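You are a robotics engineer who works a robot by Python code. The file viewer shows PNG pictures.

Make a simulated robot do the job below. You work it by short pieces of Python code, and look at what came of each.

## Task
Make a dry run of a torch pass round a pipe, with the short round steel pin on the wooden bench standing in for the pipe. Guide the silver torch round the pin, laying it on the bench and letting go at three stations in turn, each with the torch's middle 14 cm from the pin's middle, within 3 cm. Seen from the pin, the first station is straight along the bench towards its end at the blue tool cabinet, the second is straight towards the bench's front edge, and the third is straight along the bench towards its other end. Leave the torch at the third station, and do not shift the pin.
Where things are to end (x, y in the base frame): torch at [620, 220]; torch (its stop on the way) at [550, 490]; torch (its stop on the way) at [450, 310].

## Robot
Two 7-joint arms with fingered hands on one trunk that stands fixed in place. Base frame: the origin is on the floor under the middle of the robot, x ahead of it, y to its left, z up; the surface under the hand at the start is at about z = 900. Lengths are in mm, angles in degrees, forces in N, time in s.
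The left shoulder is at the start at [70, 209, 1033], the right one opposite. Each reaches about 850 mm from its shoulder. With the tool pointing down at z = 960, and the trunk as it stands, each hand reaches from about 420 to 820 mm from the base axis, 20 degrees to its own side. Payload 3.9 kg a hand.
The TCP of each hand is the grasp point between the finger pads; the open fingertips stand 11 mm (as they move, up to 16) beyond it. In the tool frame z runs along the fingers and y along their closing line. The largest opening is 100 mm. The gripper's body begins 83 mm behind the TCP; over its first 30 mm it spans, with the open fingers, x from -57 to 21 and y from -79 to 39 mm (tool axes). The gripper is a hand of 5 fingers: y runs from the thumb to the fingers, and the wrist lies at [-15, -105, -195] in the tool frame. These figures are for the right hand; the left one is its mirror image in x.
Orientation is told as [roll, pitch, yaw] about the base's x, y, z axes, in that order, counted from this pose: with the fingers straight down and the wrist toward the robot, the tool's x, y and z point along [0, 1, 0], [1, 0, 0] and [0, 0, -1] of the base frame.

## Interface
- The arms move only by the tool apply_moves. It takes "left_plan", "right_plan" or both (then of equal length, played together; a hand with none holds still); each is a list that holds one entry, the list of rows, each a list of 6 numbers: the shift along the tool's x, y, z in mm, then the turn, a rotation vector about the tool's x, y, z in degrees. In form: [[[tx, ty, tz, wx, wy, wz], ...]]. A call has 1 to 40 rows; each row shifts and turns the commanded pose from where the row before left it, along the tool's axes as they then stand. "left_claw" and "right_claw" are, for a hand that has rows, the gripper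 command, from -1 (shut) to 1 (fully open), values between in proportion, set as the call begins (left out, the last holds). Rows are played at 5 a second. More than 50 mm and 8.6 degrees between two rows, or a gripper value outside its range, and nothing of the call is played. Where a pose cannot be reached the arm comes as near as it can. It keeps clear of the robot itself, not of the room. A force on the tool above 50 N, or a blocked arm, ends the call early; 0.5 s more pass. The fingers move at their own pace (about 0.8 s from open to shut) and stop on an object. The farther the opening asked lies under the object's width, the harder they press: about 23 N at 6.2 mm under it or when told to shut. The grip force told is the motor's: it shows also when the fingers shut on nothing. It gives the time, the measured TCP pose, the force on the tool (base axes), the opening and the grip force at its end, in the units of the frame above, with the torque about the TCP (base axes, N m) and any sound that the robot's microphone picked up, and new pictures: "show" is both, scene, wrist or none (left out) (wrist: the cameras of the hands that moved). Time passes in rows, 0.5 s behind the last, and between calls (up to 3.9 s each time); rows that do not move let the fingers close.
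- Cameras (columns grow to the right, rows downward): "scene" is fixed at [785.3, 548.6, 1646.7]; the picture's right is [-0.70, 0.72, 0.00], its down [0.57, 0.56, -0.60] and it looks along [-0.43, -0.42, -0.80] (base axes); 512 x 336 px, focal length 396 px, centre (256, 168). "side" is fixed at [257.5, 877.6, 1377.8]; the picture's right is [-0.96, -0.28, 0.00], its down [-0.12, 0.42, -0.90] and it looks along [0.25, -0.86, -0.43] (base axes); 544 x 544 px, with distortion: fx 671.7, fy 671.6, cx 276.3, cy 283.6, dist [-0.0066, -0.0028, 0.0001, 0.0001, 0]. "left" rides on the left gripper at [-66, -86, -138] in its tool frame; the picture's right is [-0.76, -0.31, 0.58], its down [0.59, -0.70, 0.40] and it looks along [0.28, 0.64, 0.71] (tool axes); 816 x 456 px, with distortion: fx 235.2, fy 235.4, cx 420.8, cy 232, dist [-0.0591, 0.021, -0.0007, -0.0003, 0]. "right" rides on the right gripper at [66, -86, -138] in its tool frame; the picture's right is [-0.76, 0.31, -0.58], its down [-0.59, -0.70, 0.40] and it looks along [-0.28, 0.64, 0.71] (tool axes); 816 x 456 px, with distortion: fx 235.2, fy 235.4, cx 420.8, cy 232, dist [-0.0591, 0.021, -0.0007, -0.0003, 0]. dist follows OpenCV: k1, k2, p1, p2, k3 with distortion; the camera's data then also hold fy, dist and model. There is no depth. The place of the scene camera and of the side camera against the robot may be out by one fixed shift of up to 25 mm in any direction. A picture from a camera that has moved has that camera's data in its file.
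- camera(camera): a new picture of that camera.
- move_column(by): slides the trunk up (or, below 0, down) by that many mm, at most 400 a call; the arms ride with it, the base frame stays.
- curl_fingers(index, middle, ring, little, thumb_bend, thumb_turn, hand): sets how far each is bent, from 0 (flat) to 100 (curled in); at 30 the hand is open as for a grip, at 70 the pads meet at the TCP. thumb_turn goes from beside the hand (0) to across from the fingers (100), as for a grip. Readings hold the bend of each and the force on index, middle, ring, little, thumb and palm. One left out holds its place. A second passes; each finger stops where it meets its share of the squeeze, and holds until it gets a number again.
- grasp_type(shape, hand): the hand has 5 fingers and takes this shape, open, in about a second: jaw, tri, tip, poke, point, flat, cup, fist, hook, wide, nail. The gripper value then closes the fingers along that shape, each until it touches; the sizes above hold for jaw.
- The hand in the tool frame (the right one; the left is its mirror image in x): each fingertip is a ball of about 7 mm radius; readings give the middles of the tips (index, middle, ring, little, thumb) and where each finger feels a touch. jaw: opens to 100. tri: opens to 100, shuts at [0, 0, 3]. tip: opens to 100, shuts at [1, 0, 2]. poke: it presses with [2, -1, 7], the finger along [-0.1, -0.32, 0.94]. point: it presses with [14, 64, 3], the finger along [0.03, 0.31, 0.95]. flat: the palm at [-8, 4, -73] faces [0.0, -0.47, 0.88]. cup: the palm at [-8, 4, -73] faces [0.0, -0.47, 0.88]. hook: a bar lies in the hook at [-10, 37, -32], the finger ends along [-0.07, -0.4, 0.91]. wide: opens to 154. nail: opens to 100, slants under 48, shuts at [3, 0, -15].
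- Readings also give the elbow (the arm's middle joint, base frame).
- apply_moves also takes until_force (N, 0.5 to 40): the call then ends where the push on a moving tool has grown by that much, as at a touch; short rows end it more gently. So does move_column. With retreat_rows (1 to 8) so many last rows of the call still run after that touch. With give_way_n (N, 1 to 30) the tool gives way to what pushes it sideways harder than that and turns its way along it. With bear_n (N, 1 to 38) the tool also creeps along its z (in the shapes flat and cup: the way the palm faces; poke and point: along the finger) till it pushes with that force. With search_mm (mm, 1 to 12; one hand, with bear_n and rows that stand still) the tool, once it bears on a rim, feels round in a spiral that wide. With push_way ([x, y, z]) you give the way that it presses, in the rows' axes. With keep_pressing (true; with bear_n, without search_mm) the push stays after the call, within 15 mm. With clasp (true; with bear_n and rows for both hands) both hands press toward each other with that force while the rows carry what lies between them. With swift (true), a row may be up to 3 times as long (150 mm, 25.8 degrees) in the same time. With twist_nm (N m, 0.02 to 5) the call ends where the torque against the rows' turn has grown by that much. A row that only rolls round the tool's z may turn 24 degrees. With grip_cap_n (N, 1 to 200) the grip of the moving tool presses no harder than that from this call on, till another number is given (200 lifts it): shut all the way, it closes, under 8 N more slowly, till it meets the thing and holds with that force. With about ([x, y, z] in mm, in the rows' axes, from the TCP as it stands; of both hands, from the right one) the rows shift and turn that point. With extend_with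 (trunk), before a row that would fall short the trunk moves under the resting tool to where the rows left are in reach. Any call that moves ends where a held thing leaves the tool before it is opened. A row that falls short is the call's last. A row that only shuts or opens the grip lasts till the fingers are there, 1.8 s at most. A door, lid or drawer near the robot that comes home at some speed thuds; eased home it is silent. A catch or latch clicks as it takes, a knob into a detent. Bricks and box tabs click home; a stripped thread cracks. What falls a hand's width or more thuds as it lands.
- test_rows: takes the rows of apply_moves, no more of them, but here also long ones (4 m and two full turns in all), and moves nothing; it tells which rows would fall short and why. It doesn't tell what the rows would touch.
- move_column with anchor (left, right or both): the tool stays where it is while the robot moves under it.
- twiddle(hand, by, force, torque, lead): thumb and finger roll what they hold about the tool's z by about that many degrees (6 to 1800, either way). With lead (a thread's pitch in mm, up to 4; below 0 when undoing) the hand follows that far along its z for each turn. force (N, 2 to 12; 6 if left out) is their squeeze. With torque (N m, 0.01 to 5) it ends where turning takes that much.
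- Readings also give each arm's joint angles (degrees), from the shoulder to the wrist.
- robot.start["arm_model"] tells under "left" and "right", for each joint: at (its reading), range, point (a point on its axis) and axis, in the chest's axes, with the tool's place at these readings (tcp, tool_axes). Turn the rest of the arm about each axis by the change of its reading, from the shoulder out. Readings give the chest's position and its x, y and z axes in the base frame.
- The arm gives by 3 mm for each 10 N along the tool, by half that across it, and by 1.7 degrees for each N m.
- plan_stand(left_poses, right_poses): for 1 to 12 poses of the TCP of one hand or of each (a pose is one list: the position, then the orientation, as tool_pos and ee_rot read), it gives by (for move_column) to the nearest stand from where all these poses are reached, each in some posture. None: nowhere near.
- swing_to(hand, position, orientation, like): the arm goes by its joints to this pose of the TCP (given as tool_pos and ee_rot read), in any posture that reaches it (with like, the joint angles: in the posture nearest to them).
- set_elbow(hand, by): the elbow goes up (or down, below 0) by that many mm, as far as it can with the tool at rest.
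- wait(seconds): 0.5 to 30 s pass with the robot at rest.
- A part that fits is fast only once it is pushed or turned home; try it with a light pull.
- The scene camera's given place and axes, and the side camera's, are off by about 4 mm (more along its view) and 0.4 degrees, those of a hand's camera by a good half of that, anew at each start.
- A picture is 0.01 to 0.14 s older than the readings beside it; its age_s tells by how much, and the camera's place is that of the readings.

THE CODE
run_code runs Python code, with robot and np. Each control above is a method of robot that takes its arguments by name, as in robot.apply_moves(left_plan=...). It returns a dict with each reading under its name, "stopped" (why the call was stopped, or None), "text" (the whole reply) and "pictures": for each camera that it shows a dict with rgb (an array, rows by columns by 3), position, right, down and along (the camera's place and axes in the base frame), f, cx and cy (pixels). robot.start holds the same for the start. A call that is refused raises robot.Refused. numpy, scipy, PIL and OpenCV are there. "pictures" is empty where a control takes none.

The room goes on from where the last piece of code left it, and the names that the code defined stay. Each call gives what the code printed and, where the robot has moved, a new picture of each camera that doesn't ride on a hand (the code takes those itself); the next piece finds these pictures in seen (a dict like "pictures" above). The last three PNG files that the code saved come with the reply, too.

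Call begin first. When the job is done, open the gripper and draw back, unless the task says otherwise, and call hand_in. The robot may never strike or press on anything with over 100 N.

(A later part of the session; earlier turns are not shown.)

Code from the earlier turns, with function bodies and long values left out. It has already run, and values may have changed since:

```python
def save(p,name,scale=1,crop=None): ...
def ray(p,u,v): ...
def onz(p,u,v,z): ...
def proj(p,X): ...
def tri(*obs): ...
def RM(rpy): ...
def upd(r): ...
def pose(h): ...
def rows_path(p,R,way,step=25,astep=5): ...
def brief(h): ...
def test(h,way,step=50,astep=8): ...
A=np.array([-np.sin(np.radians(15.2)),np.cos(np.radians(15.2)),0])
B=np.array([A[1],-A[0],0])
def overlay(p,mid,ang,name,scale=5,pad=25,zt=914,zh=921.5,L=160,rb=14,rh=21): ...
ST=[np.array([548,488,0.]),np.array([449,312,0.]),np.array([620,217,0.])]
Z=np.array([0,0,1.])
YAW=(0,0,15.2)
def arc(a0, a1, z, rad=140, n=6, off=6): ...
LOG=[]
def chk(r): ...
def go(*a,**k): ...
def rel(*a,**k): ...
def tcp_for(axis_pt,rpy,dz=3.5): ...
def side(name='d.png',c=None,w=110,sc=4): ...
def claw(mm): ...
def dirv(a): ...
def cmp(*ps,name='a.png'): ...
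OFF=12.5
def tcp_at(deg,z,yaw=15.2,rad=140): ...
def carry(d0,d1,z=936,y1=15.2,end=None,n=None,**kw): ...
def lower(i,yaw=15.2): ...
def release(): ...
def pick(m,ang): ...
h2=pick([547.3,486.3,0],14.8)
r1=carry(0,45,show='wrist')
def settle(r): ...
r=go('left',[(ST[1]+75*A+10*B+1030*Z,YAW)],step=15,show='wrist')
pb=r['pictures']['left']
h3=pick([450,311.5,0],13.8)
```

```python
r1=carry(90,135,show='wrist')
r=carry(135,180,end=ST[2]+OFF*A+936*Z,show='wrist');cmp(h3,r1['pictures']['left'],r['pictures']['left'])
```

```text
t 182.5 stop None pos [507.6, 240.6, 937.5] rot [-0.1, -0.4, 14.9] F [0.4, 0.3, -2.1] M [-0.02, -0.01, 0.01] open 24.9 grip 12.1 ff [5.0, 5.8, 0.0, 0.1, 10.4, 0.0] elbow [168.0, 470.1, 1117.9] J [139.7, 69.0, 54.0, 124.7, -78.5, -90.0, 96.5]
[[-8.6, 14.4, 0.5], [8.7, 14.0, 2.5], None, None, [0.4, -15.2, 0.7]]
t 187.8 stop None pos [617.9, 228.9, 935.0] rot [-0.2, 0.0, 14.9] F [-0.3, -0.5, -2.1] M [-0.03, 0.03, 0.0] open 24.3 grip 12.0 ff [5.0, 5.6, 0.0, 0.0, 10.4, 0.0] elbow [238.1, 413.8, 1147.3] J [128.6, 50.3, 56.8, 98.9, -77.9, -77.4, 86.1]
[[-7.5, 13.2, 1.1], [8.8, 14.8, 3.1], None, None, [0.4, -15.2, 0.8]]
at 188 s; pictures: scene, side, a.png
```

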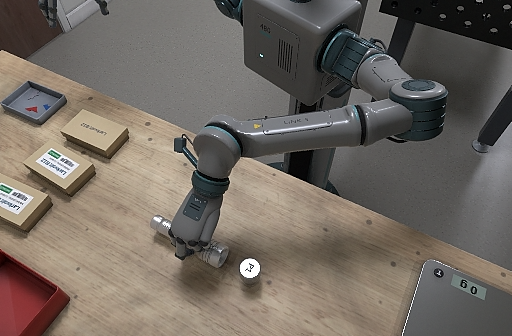

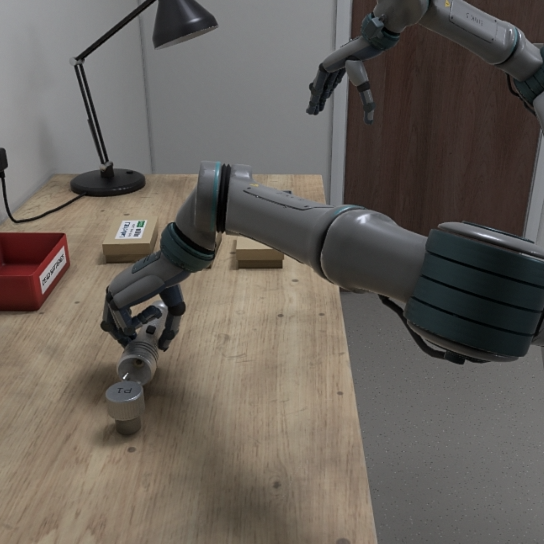

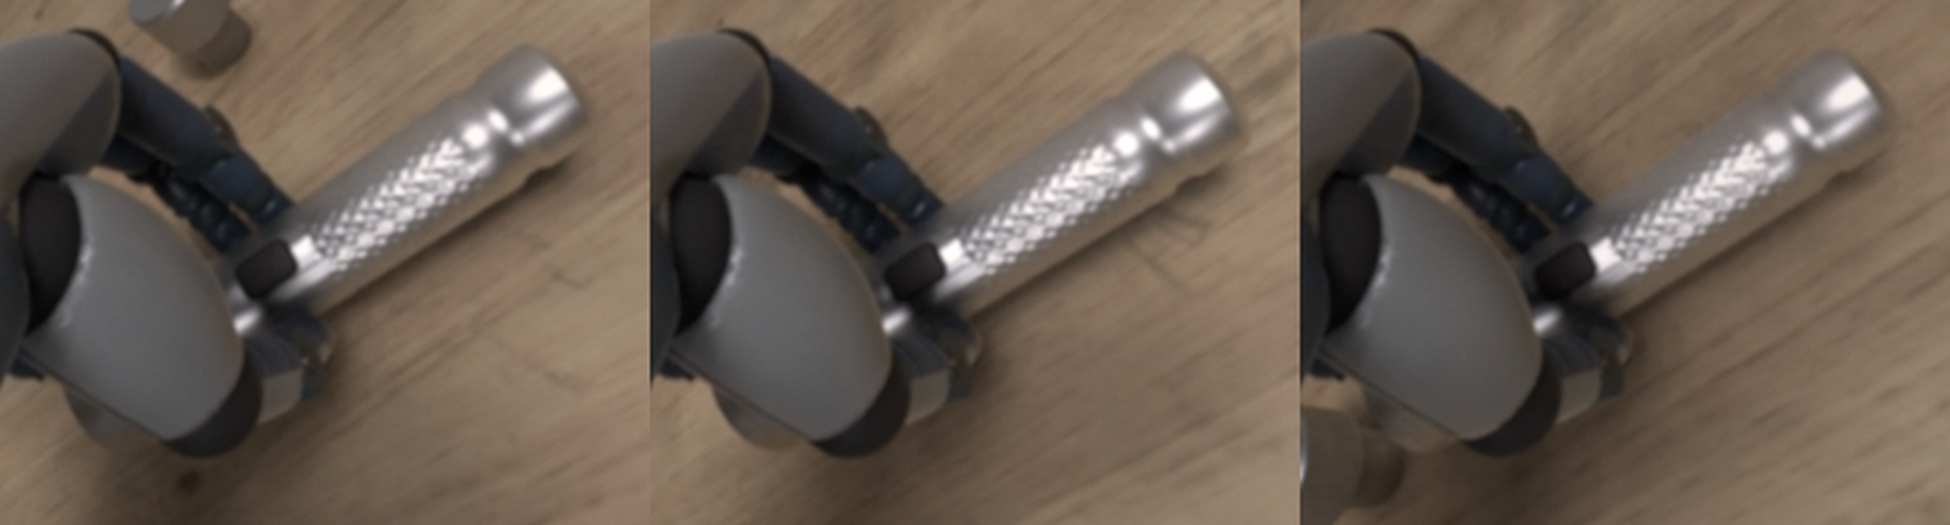

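```python
r=lower(2);settle(r)
release()
upd(robot.wait(seconds=2))
r=go('left',[(ST[2]+75*A+10*B+1040*Z,YAW)],step=15,show='wrist');pb=r['pictures']['left']
save(pb,'a.png',1.5);overlay(pb,ST[2]-np.array([2,0,0]),15.2,'b.png')
```

```text
t 189.1 stop None pos [617.1, 227.2, 924.4] rot [0.2, 0.3, 15.4] F [0.2, 0.3, -1.9] M [0.0, 0.01, -0.01] open 24.3 grip 12.8 ff [5.2, 5.5, 0.0, 0.0, 10.6, 0.0] elbow [242.1, 414.8, 1141.7] J [127.5, 50.4, 57.0, 99.7, -79.1, -77.9, 87.7]
t 191.7 stop stopped in row 9 (left hand): the force on the tool changed by as much as was asked; the commanded pose now lies on the row's line, as far along as the tool got pos [615.4, 230.6, 919.2] rot [-0.2, 0.1, 15.5] F [-0.2, -0.8, -2.2] M [0.04, 0.01, -0.02] open 24.8 grip 11.7 ff [5.3, 5.4, 0.0, 0.0, 10.8, 0.0] elbow [239.4, 418.5, 1142.7] J [127.2, 51.2, 56.5, 100.3, -80.3, -76.7, 87.8]
t 192.7 stop None pos [615.5, 230.5, 919.3] rot [-0.4, 0.1, 15.5] F [-0.8, -0.2, -1.7] M [0.01, -0.02, -0.03] open 24.8 grip 12.0 ff [5.4, 5.3, 0.0, 0.0, 10.7, 0.0] elbow [239.4, 418.5, 1142.7] J [127.2, 51.2, 56.5, 100.3, -80.3, -76.6, 87.8]
[-0.07, -0.24, -1.41]
t 194.0 stop None pos [615.5, 230.5, 919.0] rot [-0.3, 0.0, 15.5] F [-0.7, 0.3, -1.4] M [0.02, -0.02, 0.0] open 24.8 grip 11.9 ff [5.4, 5.3, 0.0, 0.0, 10.7, 0.0] elbow [239.4, 418.5, 1142.7] J [127.2, 51.2, 56.5, 100.2, -80.4, -76.6, 87.8]
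[-0.27, -0.22, -0.73]
t 194.5 stop None pos [615.5, 230.5, 919.0] rot [-0.4, 0.0, 15.5] F [-0.8, -0.1, 0.2] M [0.01, 0.0, 0.0] open 24.8 grip 12.8 ff [5.2, 5.3, 0.0, 0.1, 10.7, 0.1] elbow [239.4, 418.5, 1142.7] J [127.2, 51.2, 56.4, 100.2, -80.4, -76.6, 87.8]
t 196.2 stop None pos [615.9, 231.3, 918.2] rot [-0.4, 0.1, 15.5] F [-0.4, 0.7, 0.2] M [-0.02, -0.01, 0.03] open 34.6 grip 0.0 ff [0.0, 0.0, 0.0, 0.0, 0.1, 0.0] elbow [239.4, 418.5, 1142.7] J [127.1, 51.2, 56.4, 100.3, -80.5, -76.4, 87.8]
t 197.4 stop None pos [615.9, 231.3, 918.2] rot [-0.4, 0.1, 15.5] F [-0.1, 0.2, -0.9] M [0.0, 0.0, -0.01] open 55.4 grip 0.0 ff [0.1, 0.0, 0.0, 0.1, 0.1, 0.1] elbow [239.4, 418.5, 1142.7] J [127.1, 51.2, 56.4, 100.3, -80.5, -76.4, 87.8]
t 199.6 stop None pos [617.6, 227.2, 1009.9] rot [-0.4, 0.0, 15.5] F [0.7, -0.3, 0.4] M [0.03, 0.02, -0.03] open 55.5 grip 0.1 ff [0.1, 0.0, 0.0, 0.0, 0.0, 0.0] elbow [232.9, 406.0, 1172.7] J [134.0, 48.0, 59.8, 93.7, -67.9, -85.3, 83.3]
t 203.1 stop None pos [608.3, 292.8, 1039.3] rot [0.3, -0.2, 14.9] F [0.8, 0.7, 0.3] M [0.0, 0.01, 0.01] open 55.5 grip 0.2 ff [0.0, 0.1, 0.0, 0.1, 0.0, 0.1] elbow [208.1, 428.0, 1160.3] J [137.1, 54.6, 60.4, 90.8, -65.4, -88.9, 73.8]
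at 203 s; pictures: scene, side, a.png, b.png
```

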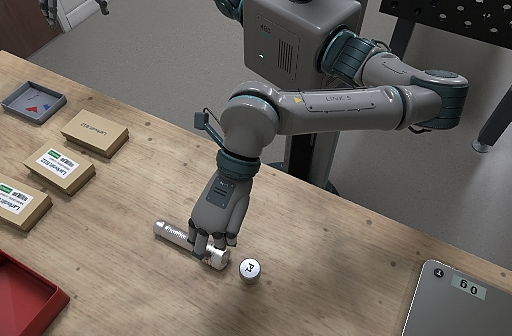

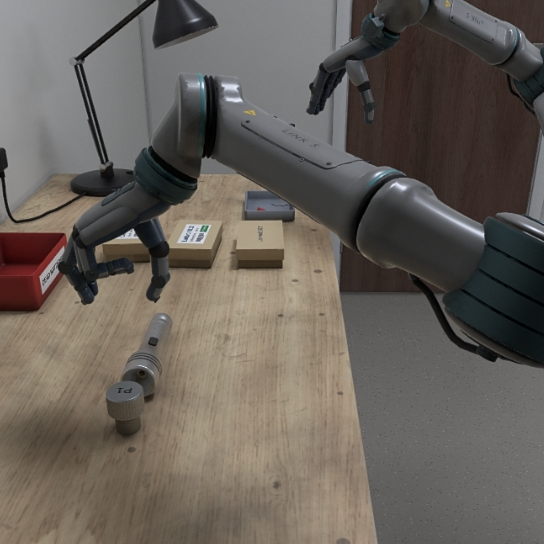

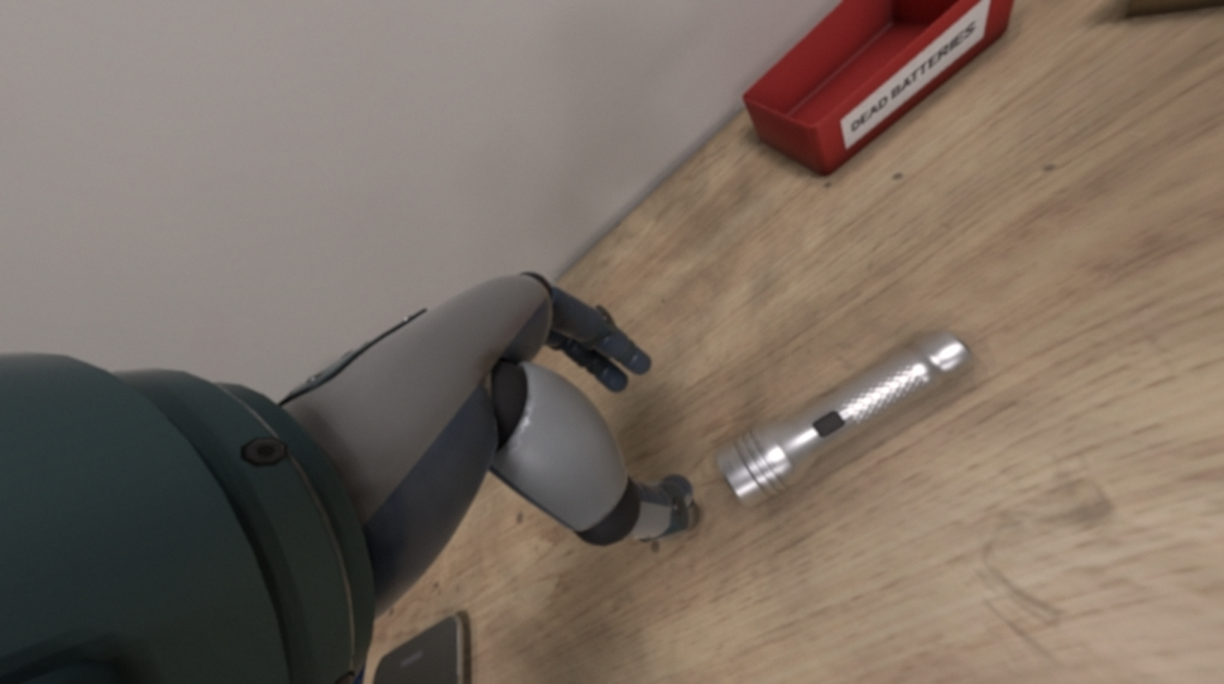

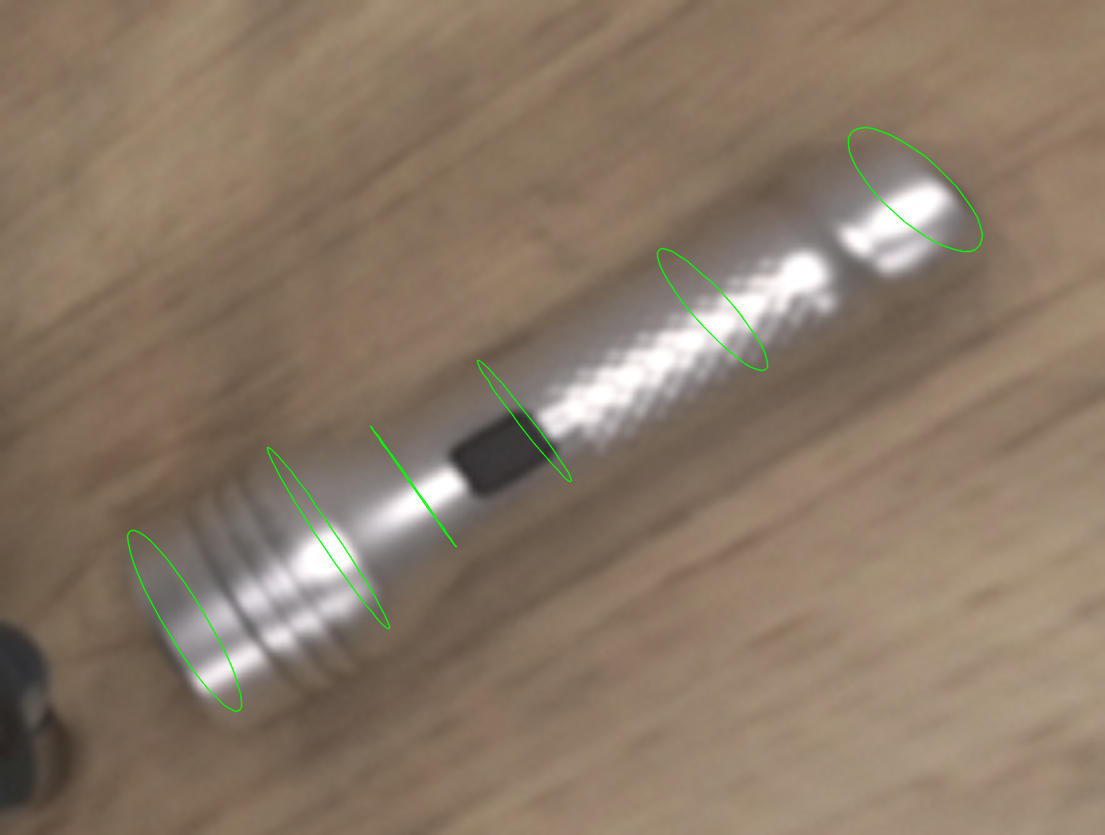

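```python
go('left',[((590,310,1100),YAW)],step=18,claw=1)
upd(robot.grasp_type(shape='jaw',hand='left'))
go('left',[((440,440,1170),(0,0,20))],step=20)
upd(robot.wait(seconds=3))
e1=robot.camera(camera='scene')['pictures']['scene'];e2=robot.camera(camera='side')['pictures']['side']
s0=robot.start['pictures']
save({'rgb':np.hstack([s0['scene']['rgb'],e1['rgb']])},'a.png',1.7)
save({'rgb':np.hstack([s0['side']['rgb'][260:460,70:250],e2['rgb'][260:460,70:250]])},'b.png',4)
save({'rgb':np.hstack([s0['scene']['rgb'][200:305,140:280],e1['rgb'][200:305,140:280]])},'c.png',6)
print([l for t in LOG for l in t.split('\n') if 'thud' in l or 'click' in l or 'sound' in l])
```

```text
t 204.4 stop None pos [586.6, 311.1, 1100.5] rot [0.0, -0.1, 15.3] F [0.2, 0.3, 0.5] M [-0.01, 0.02, -0.02] open 100.0 grip 0.1 ff [0.0, 0.0, 0.0, 0.0, 0.1, 0.0] elbow [198.6, 427.3, 1173.4] J [142.4, 54.9, 62.8, 86.8, -57.9, -97.8, 72.2]
t 208.0 stop None pos [441.2, 441.1, 1169.8] rot [-0.1, 0.1, 20.2] F [-0.5, -0.6, 0.6] M [-0.03, 0.02, 0.04] open 100.0 grip 0.0 ff [0.0, 0.1, 0.1, 0.0, 0.0, 0.0] elbow [115.6, 484.6, 1118.6] J [155.7, 76.5, 73.0, 93.0, -44.9, -133.4, 79.1]
[]
at 211 s; pictures: scene, side, a.png, b.png, c.png
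```

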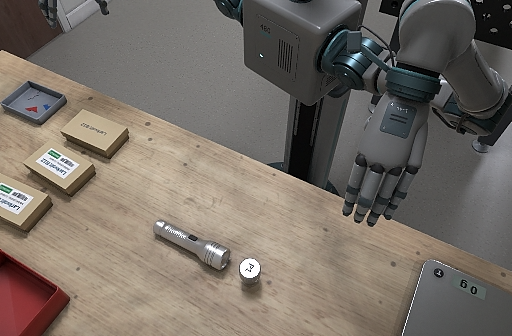

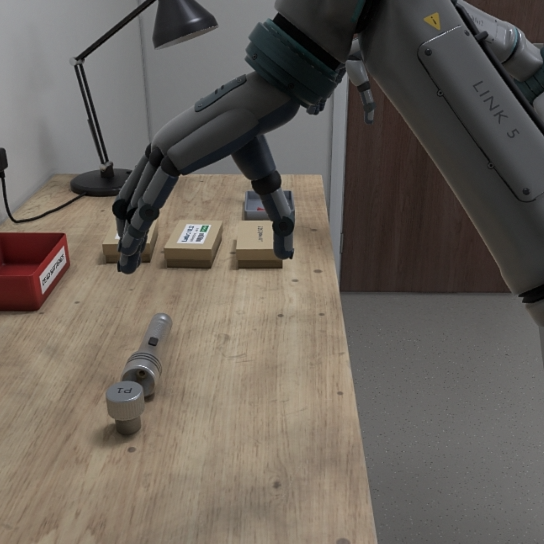

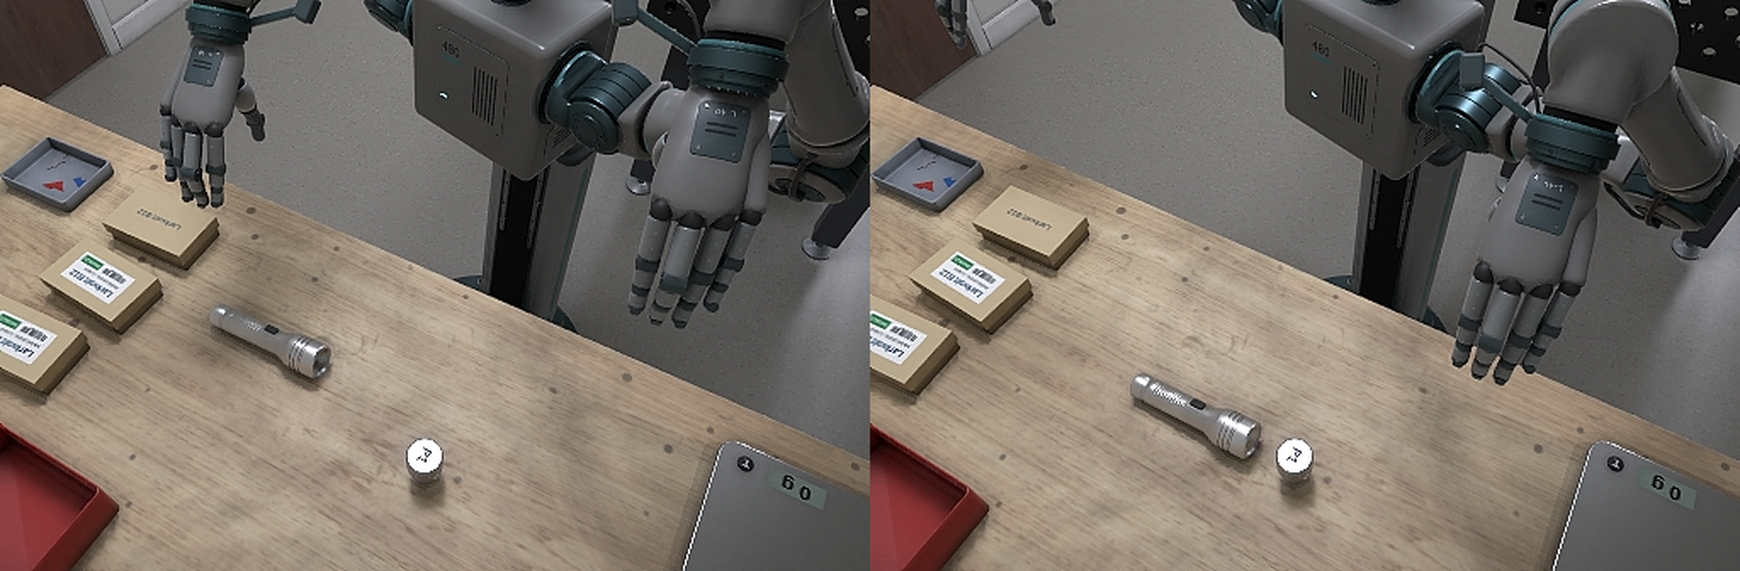

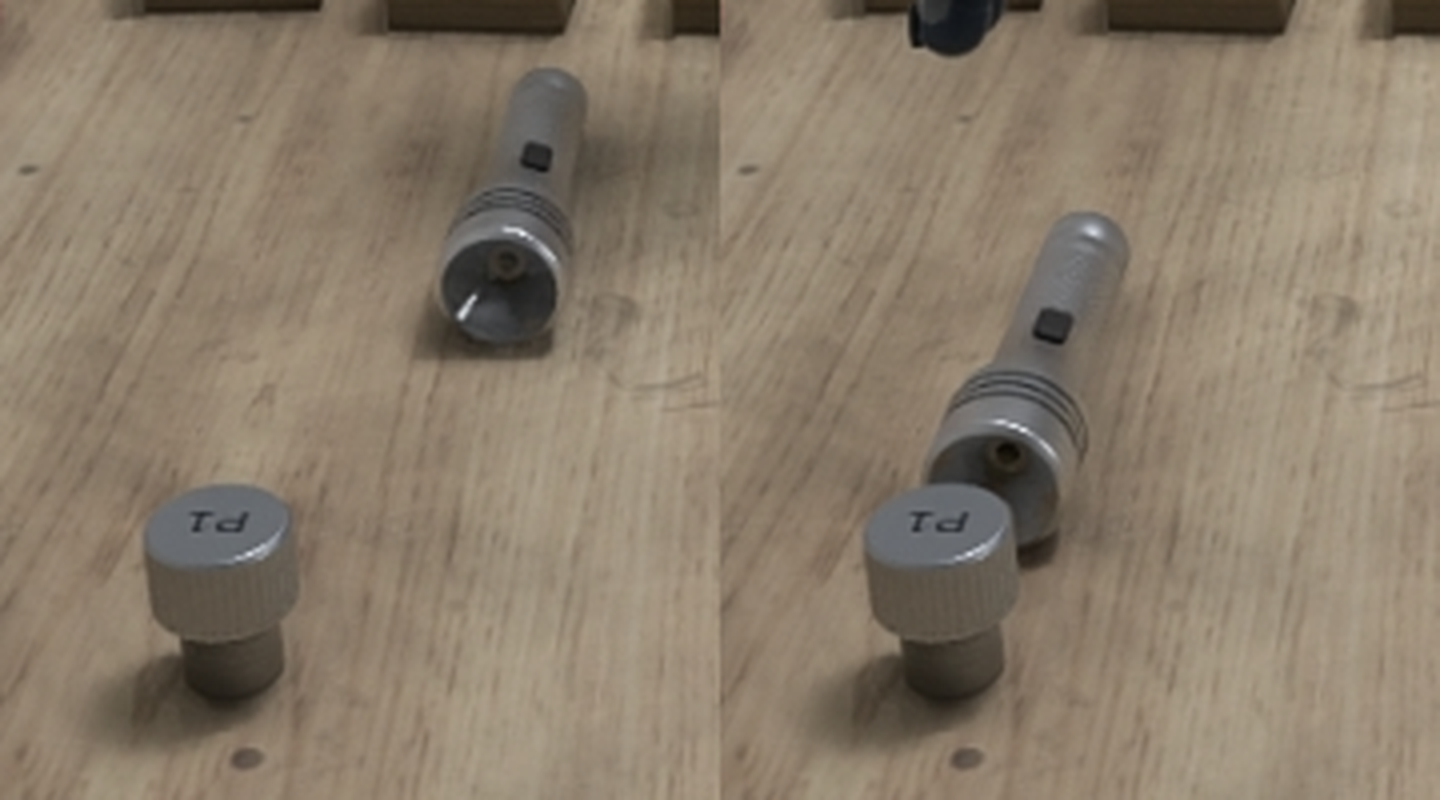

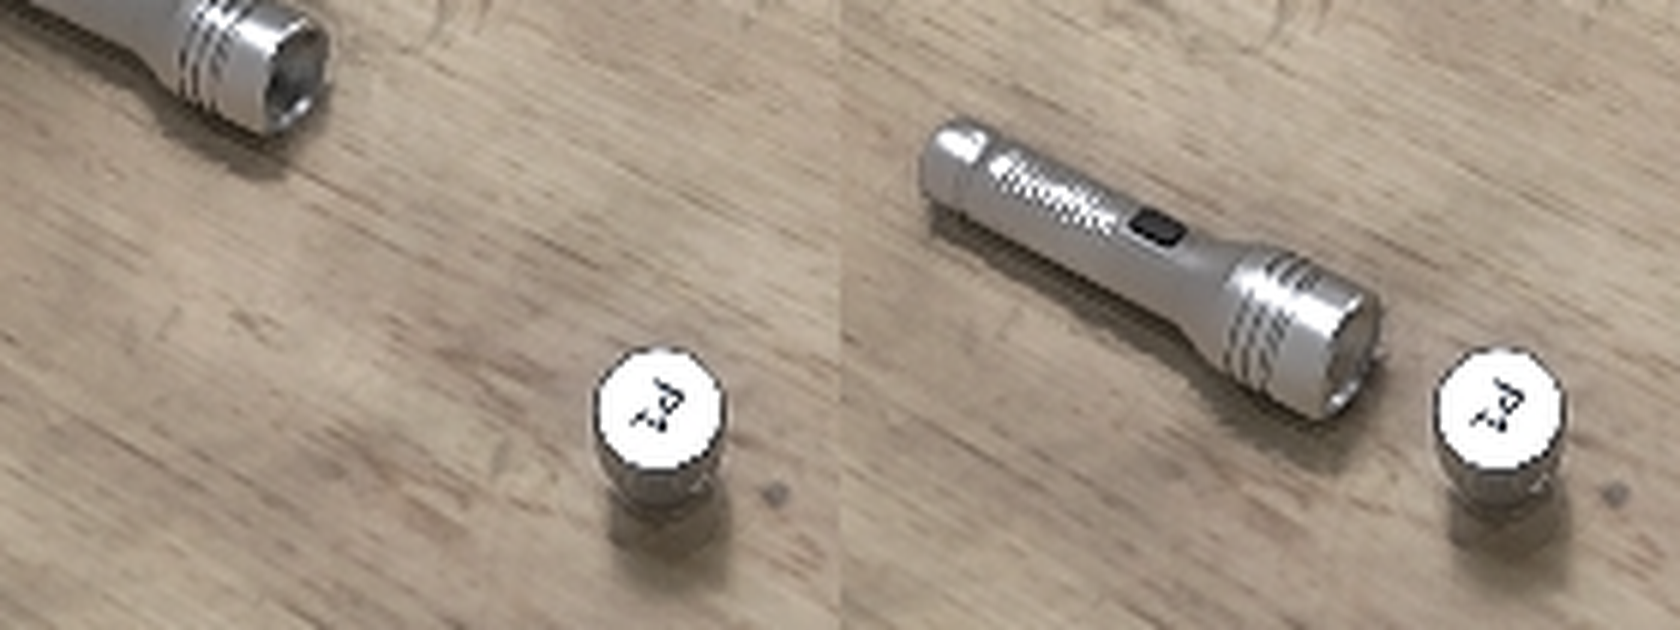

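Request:
hand_in()

```text
Handed in.
```

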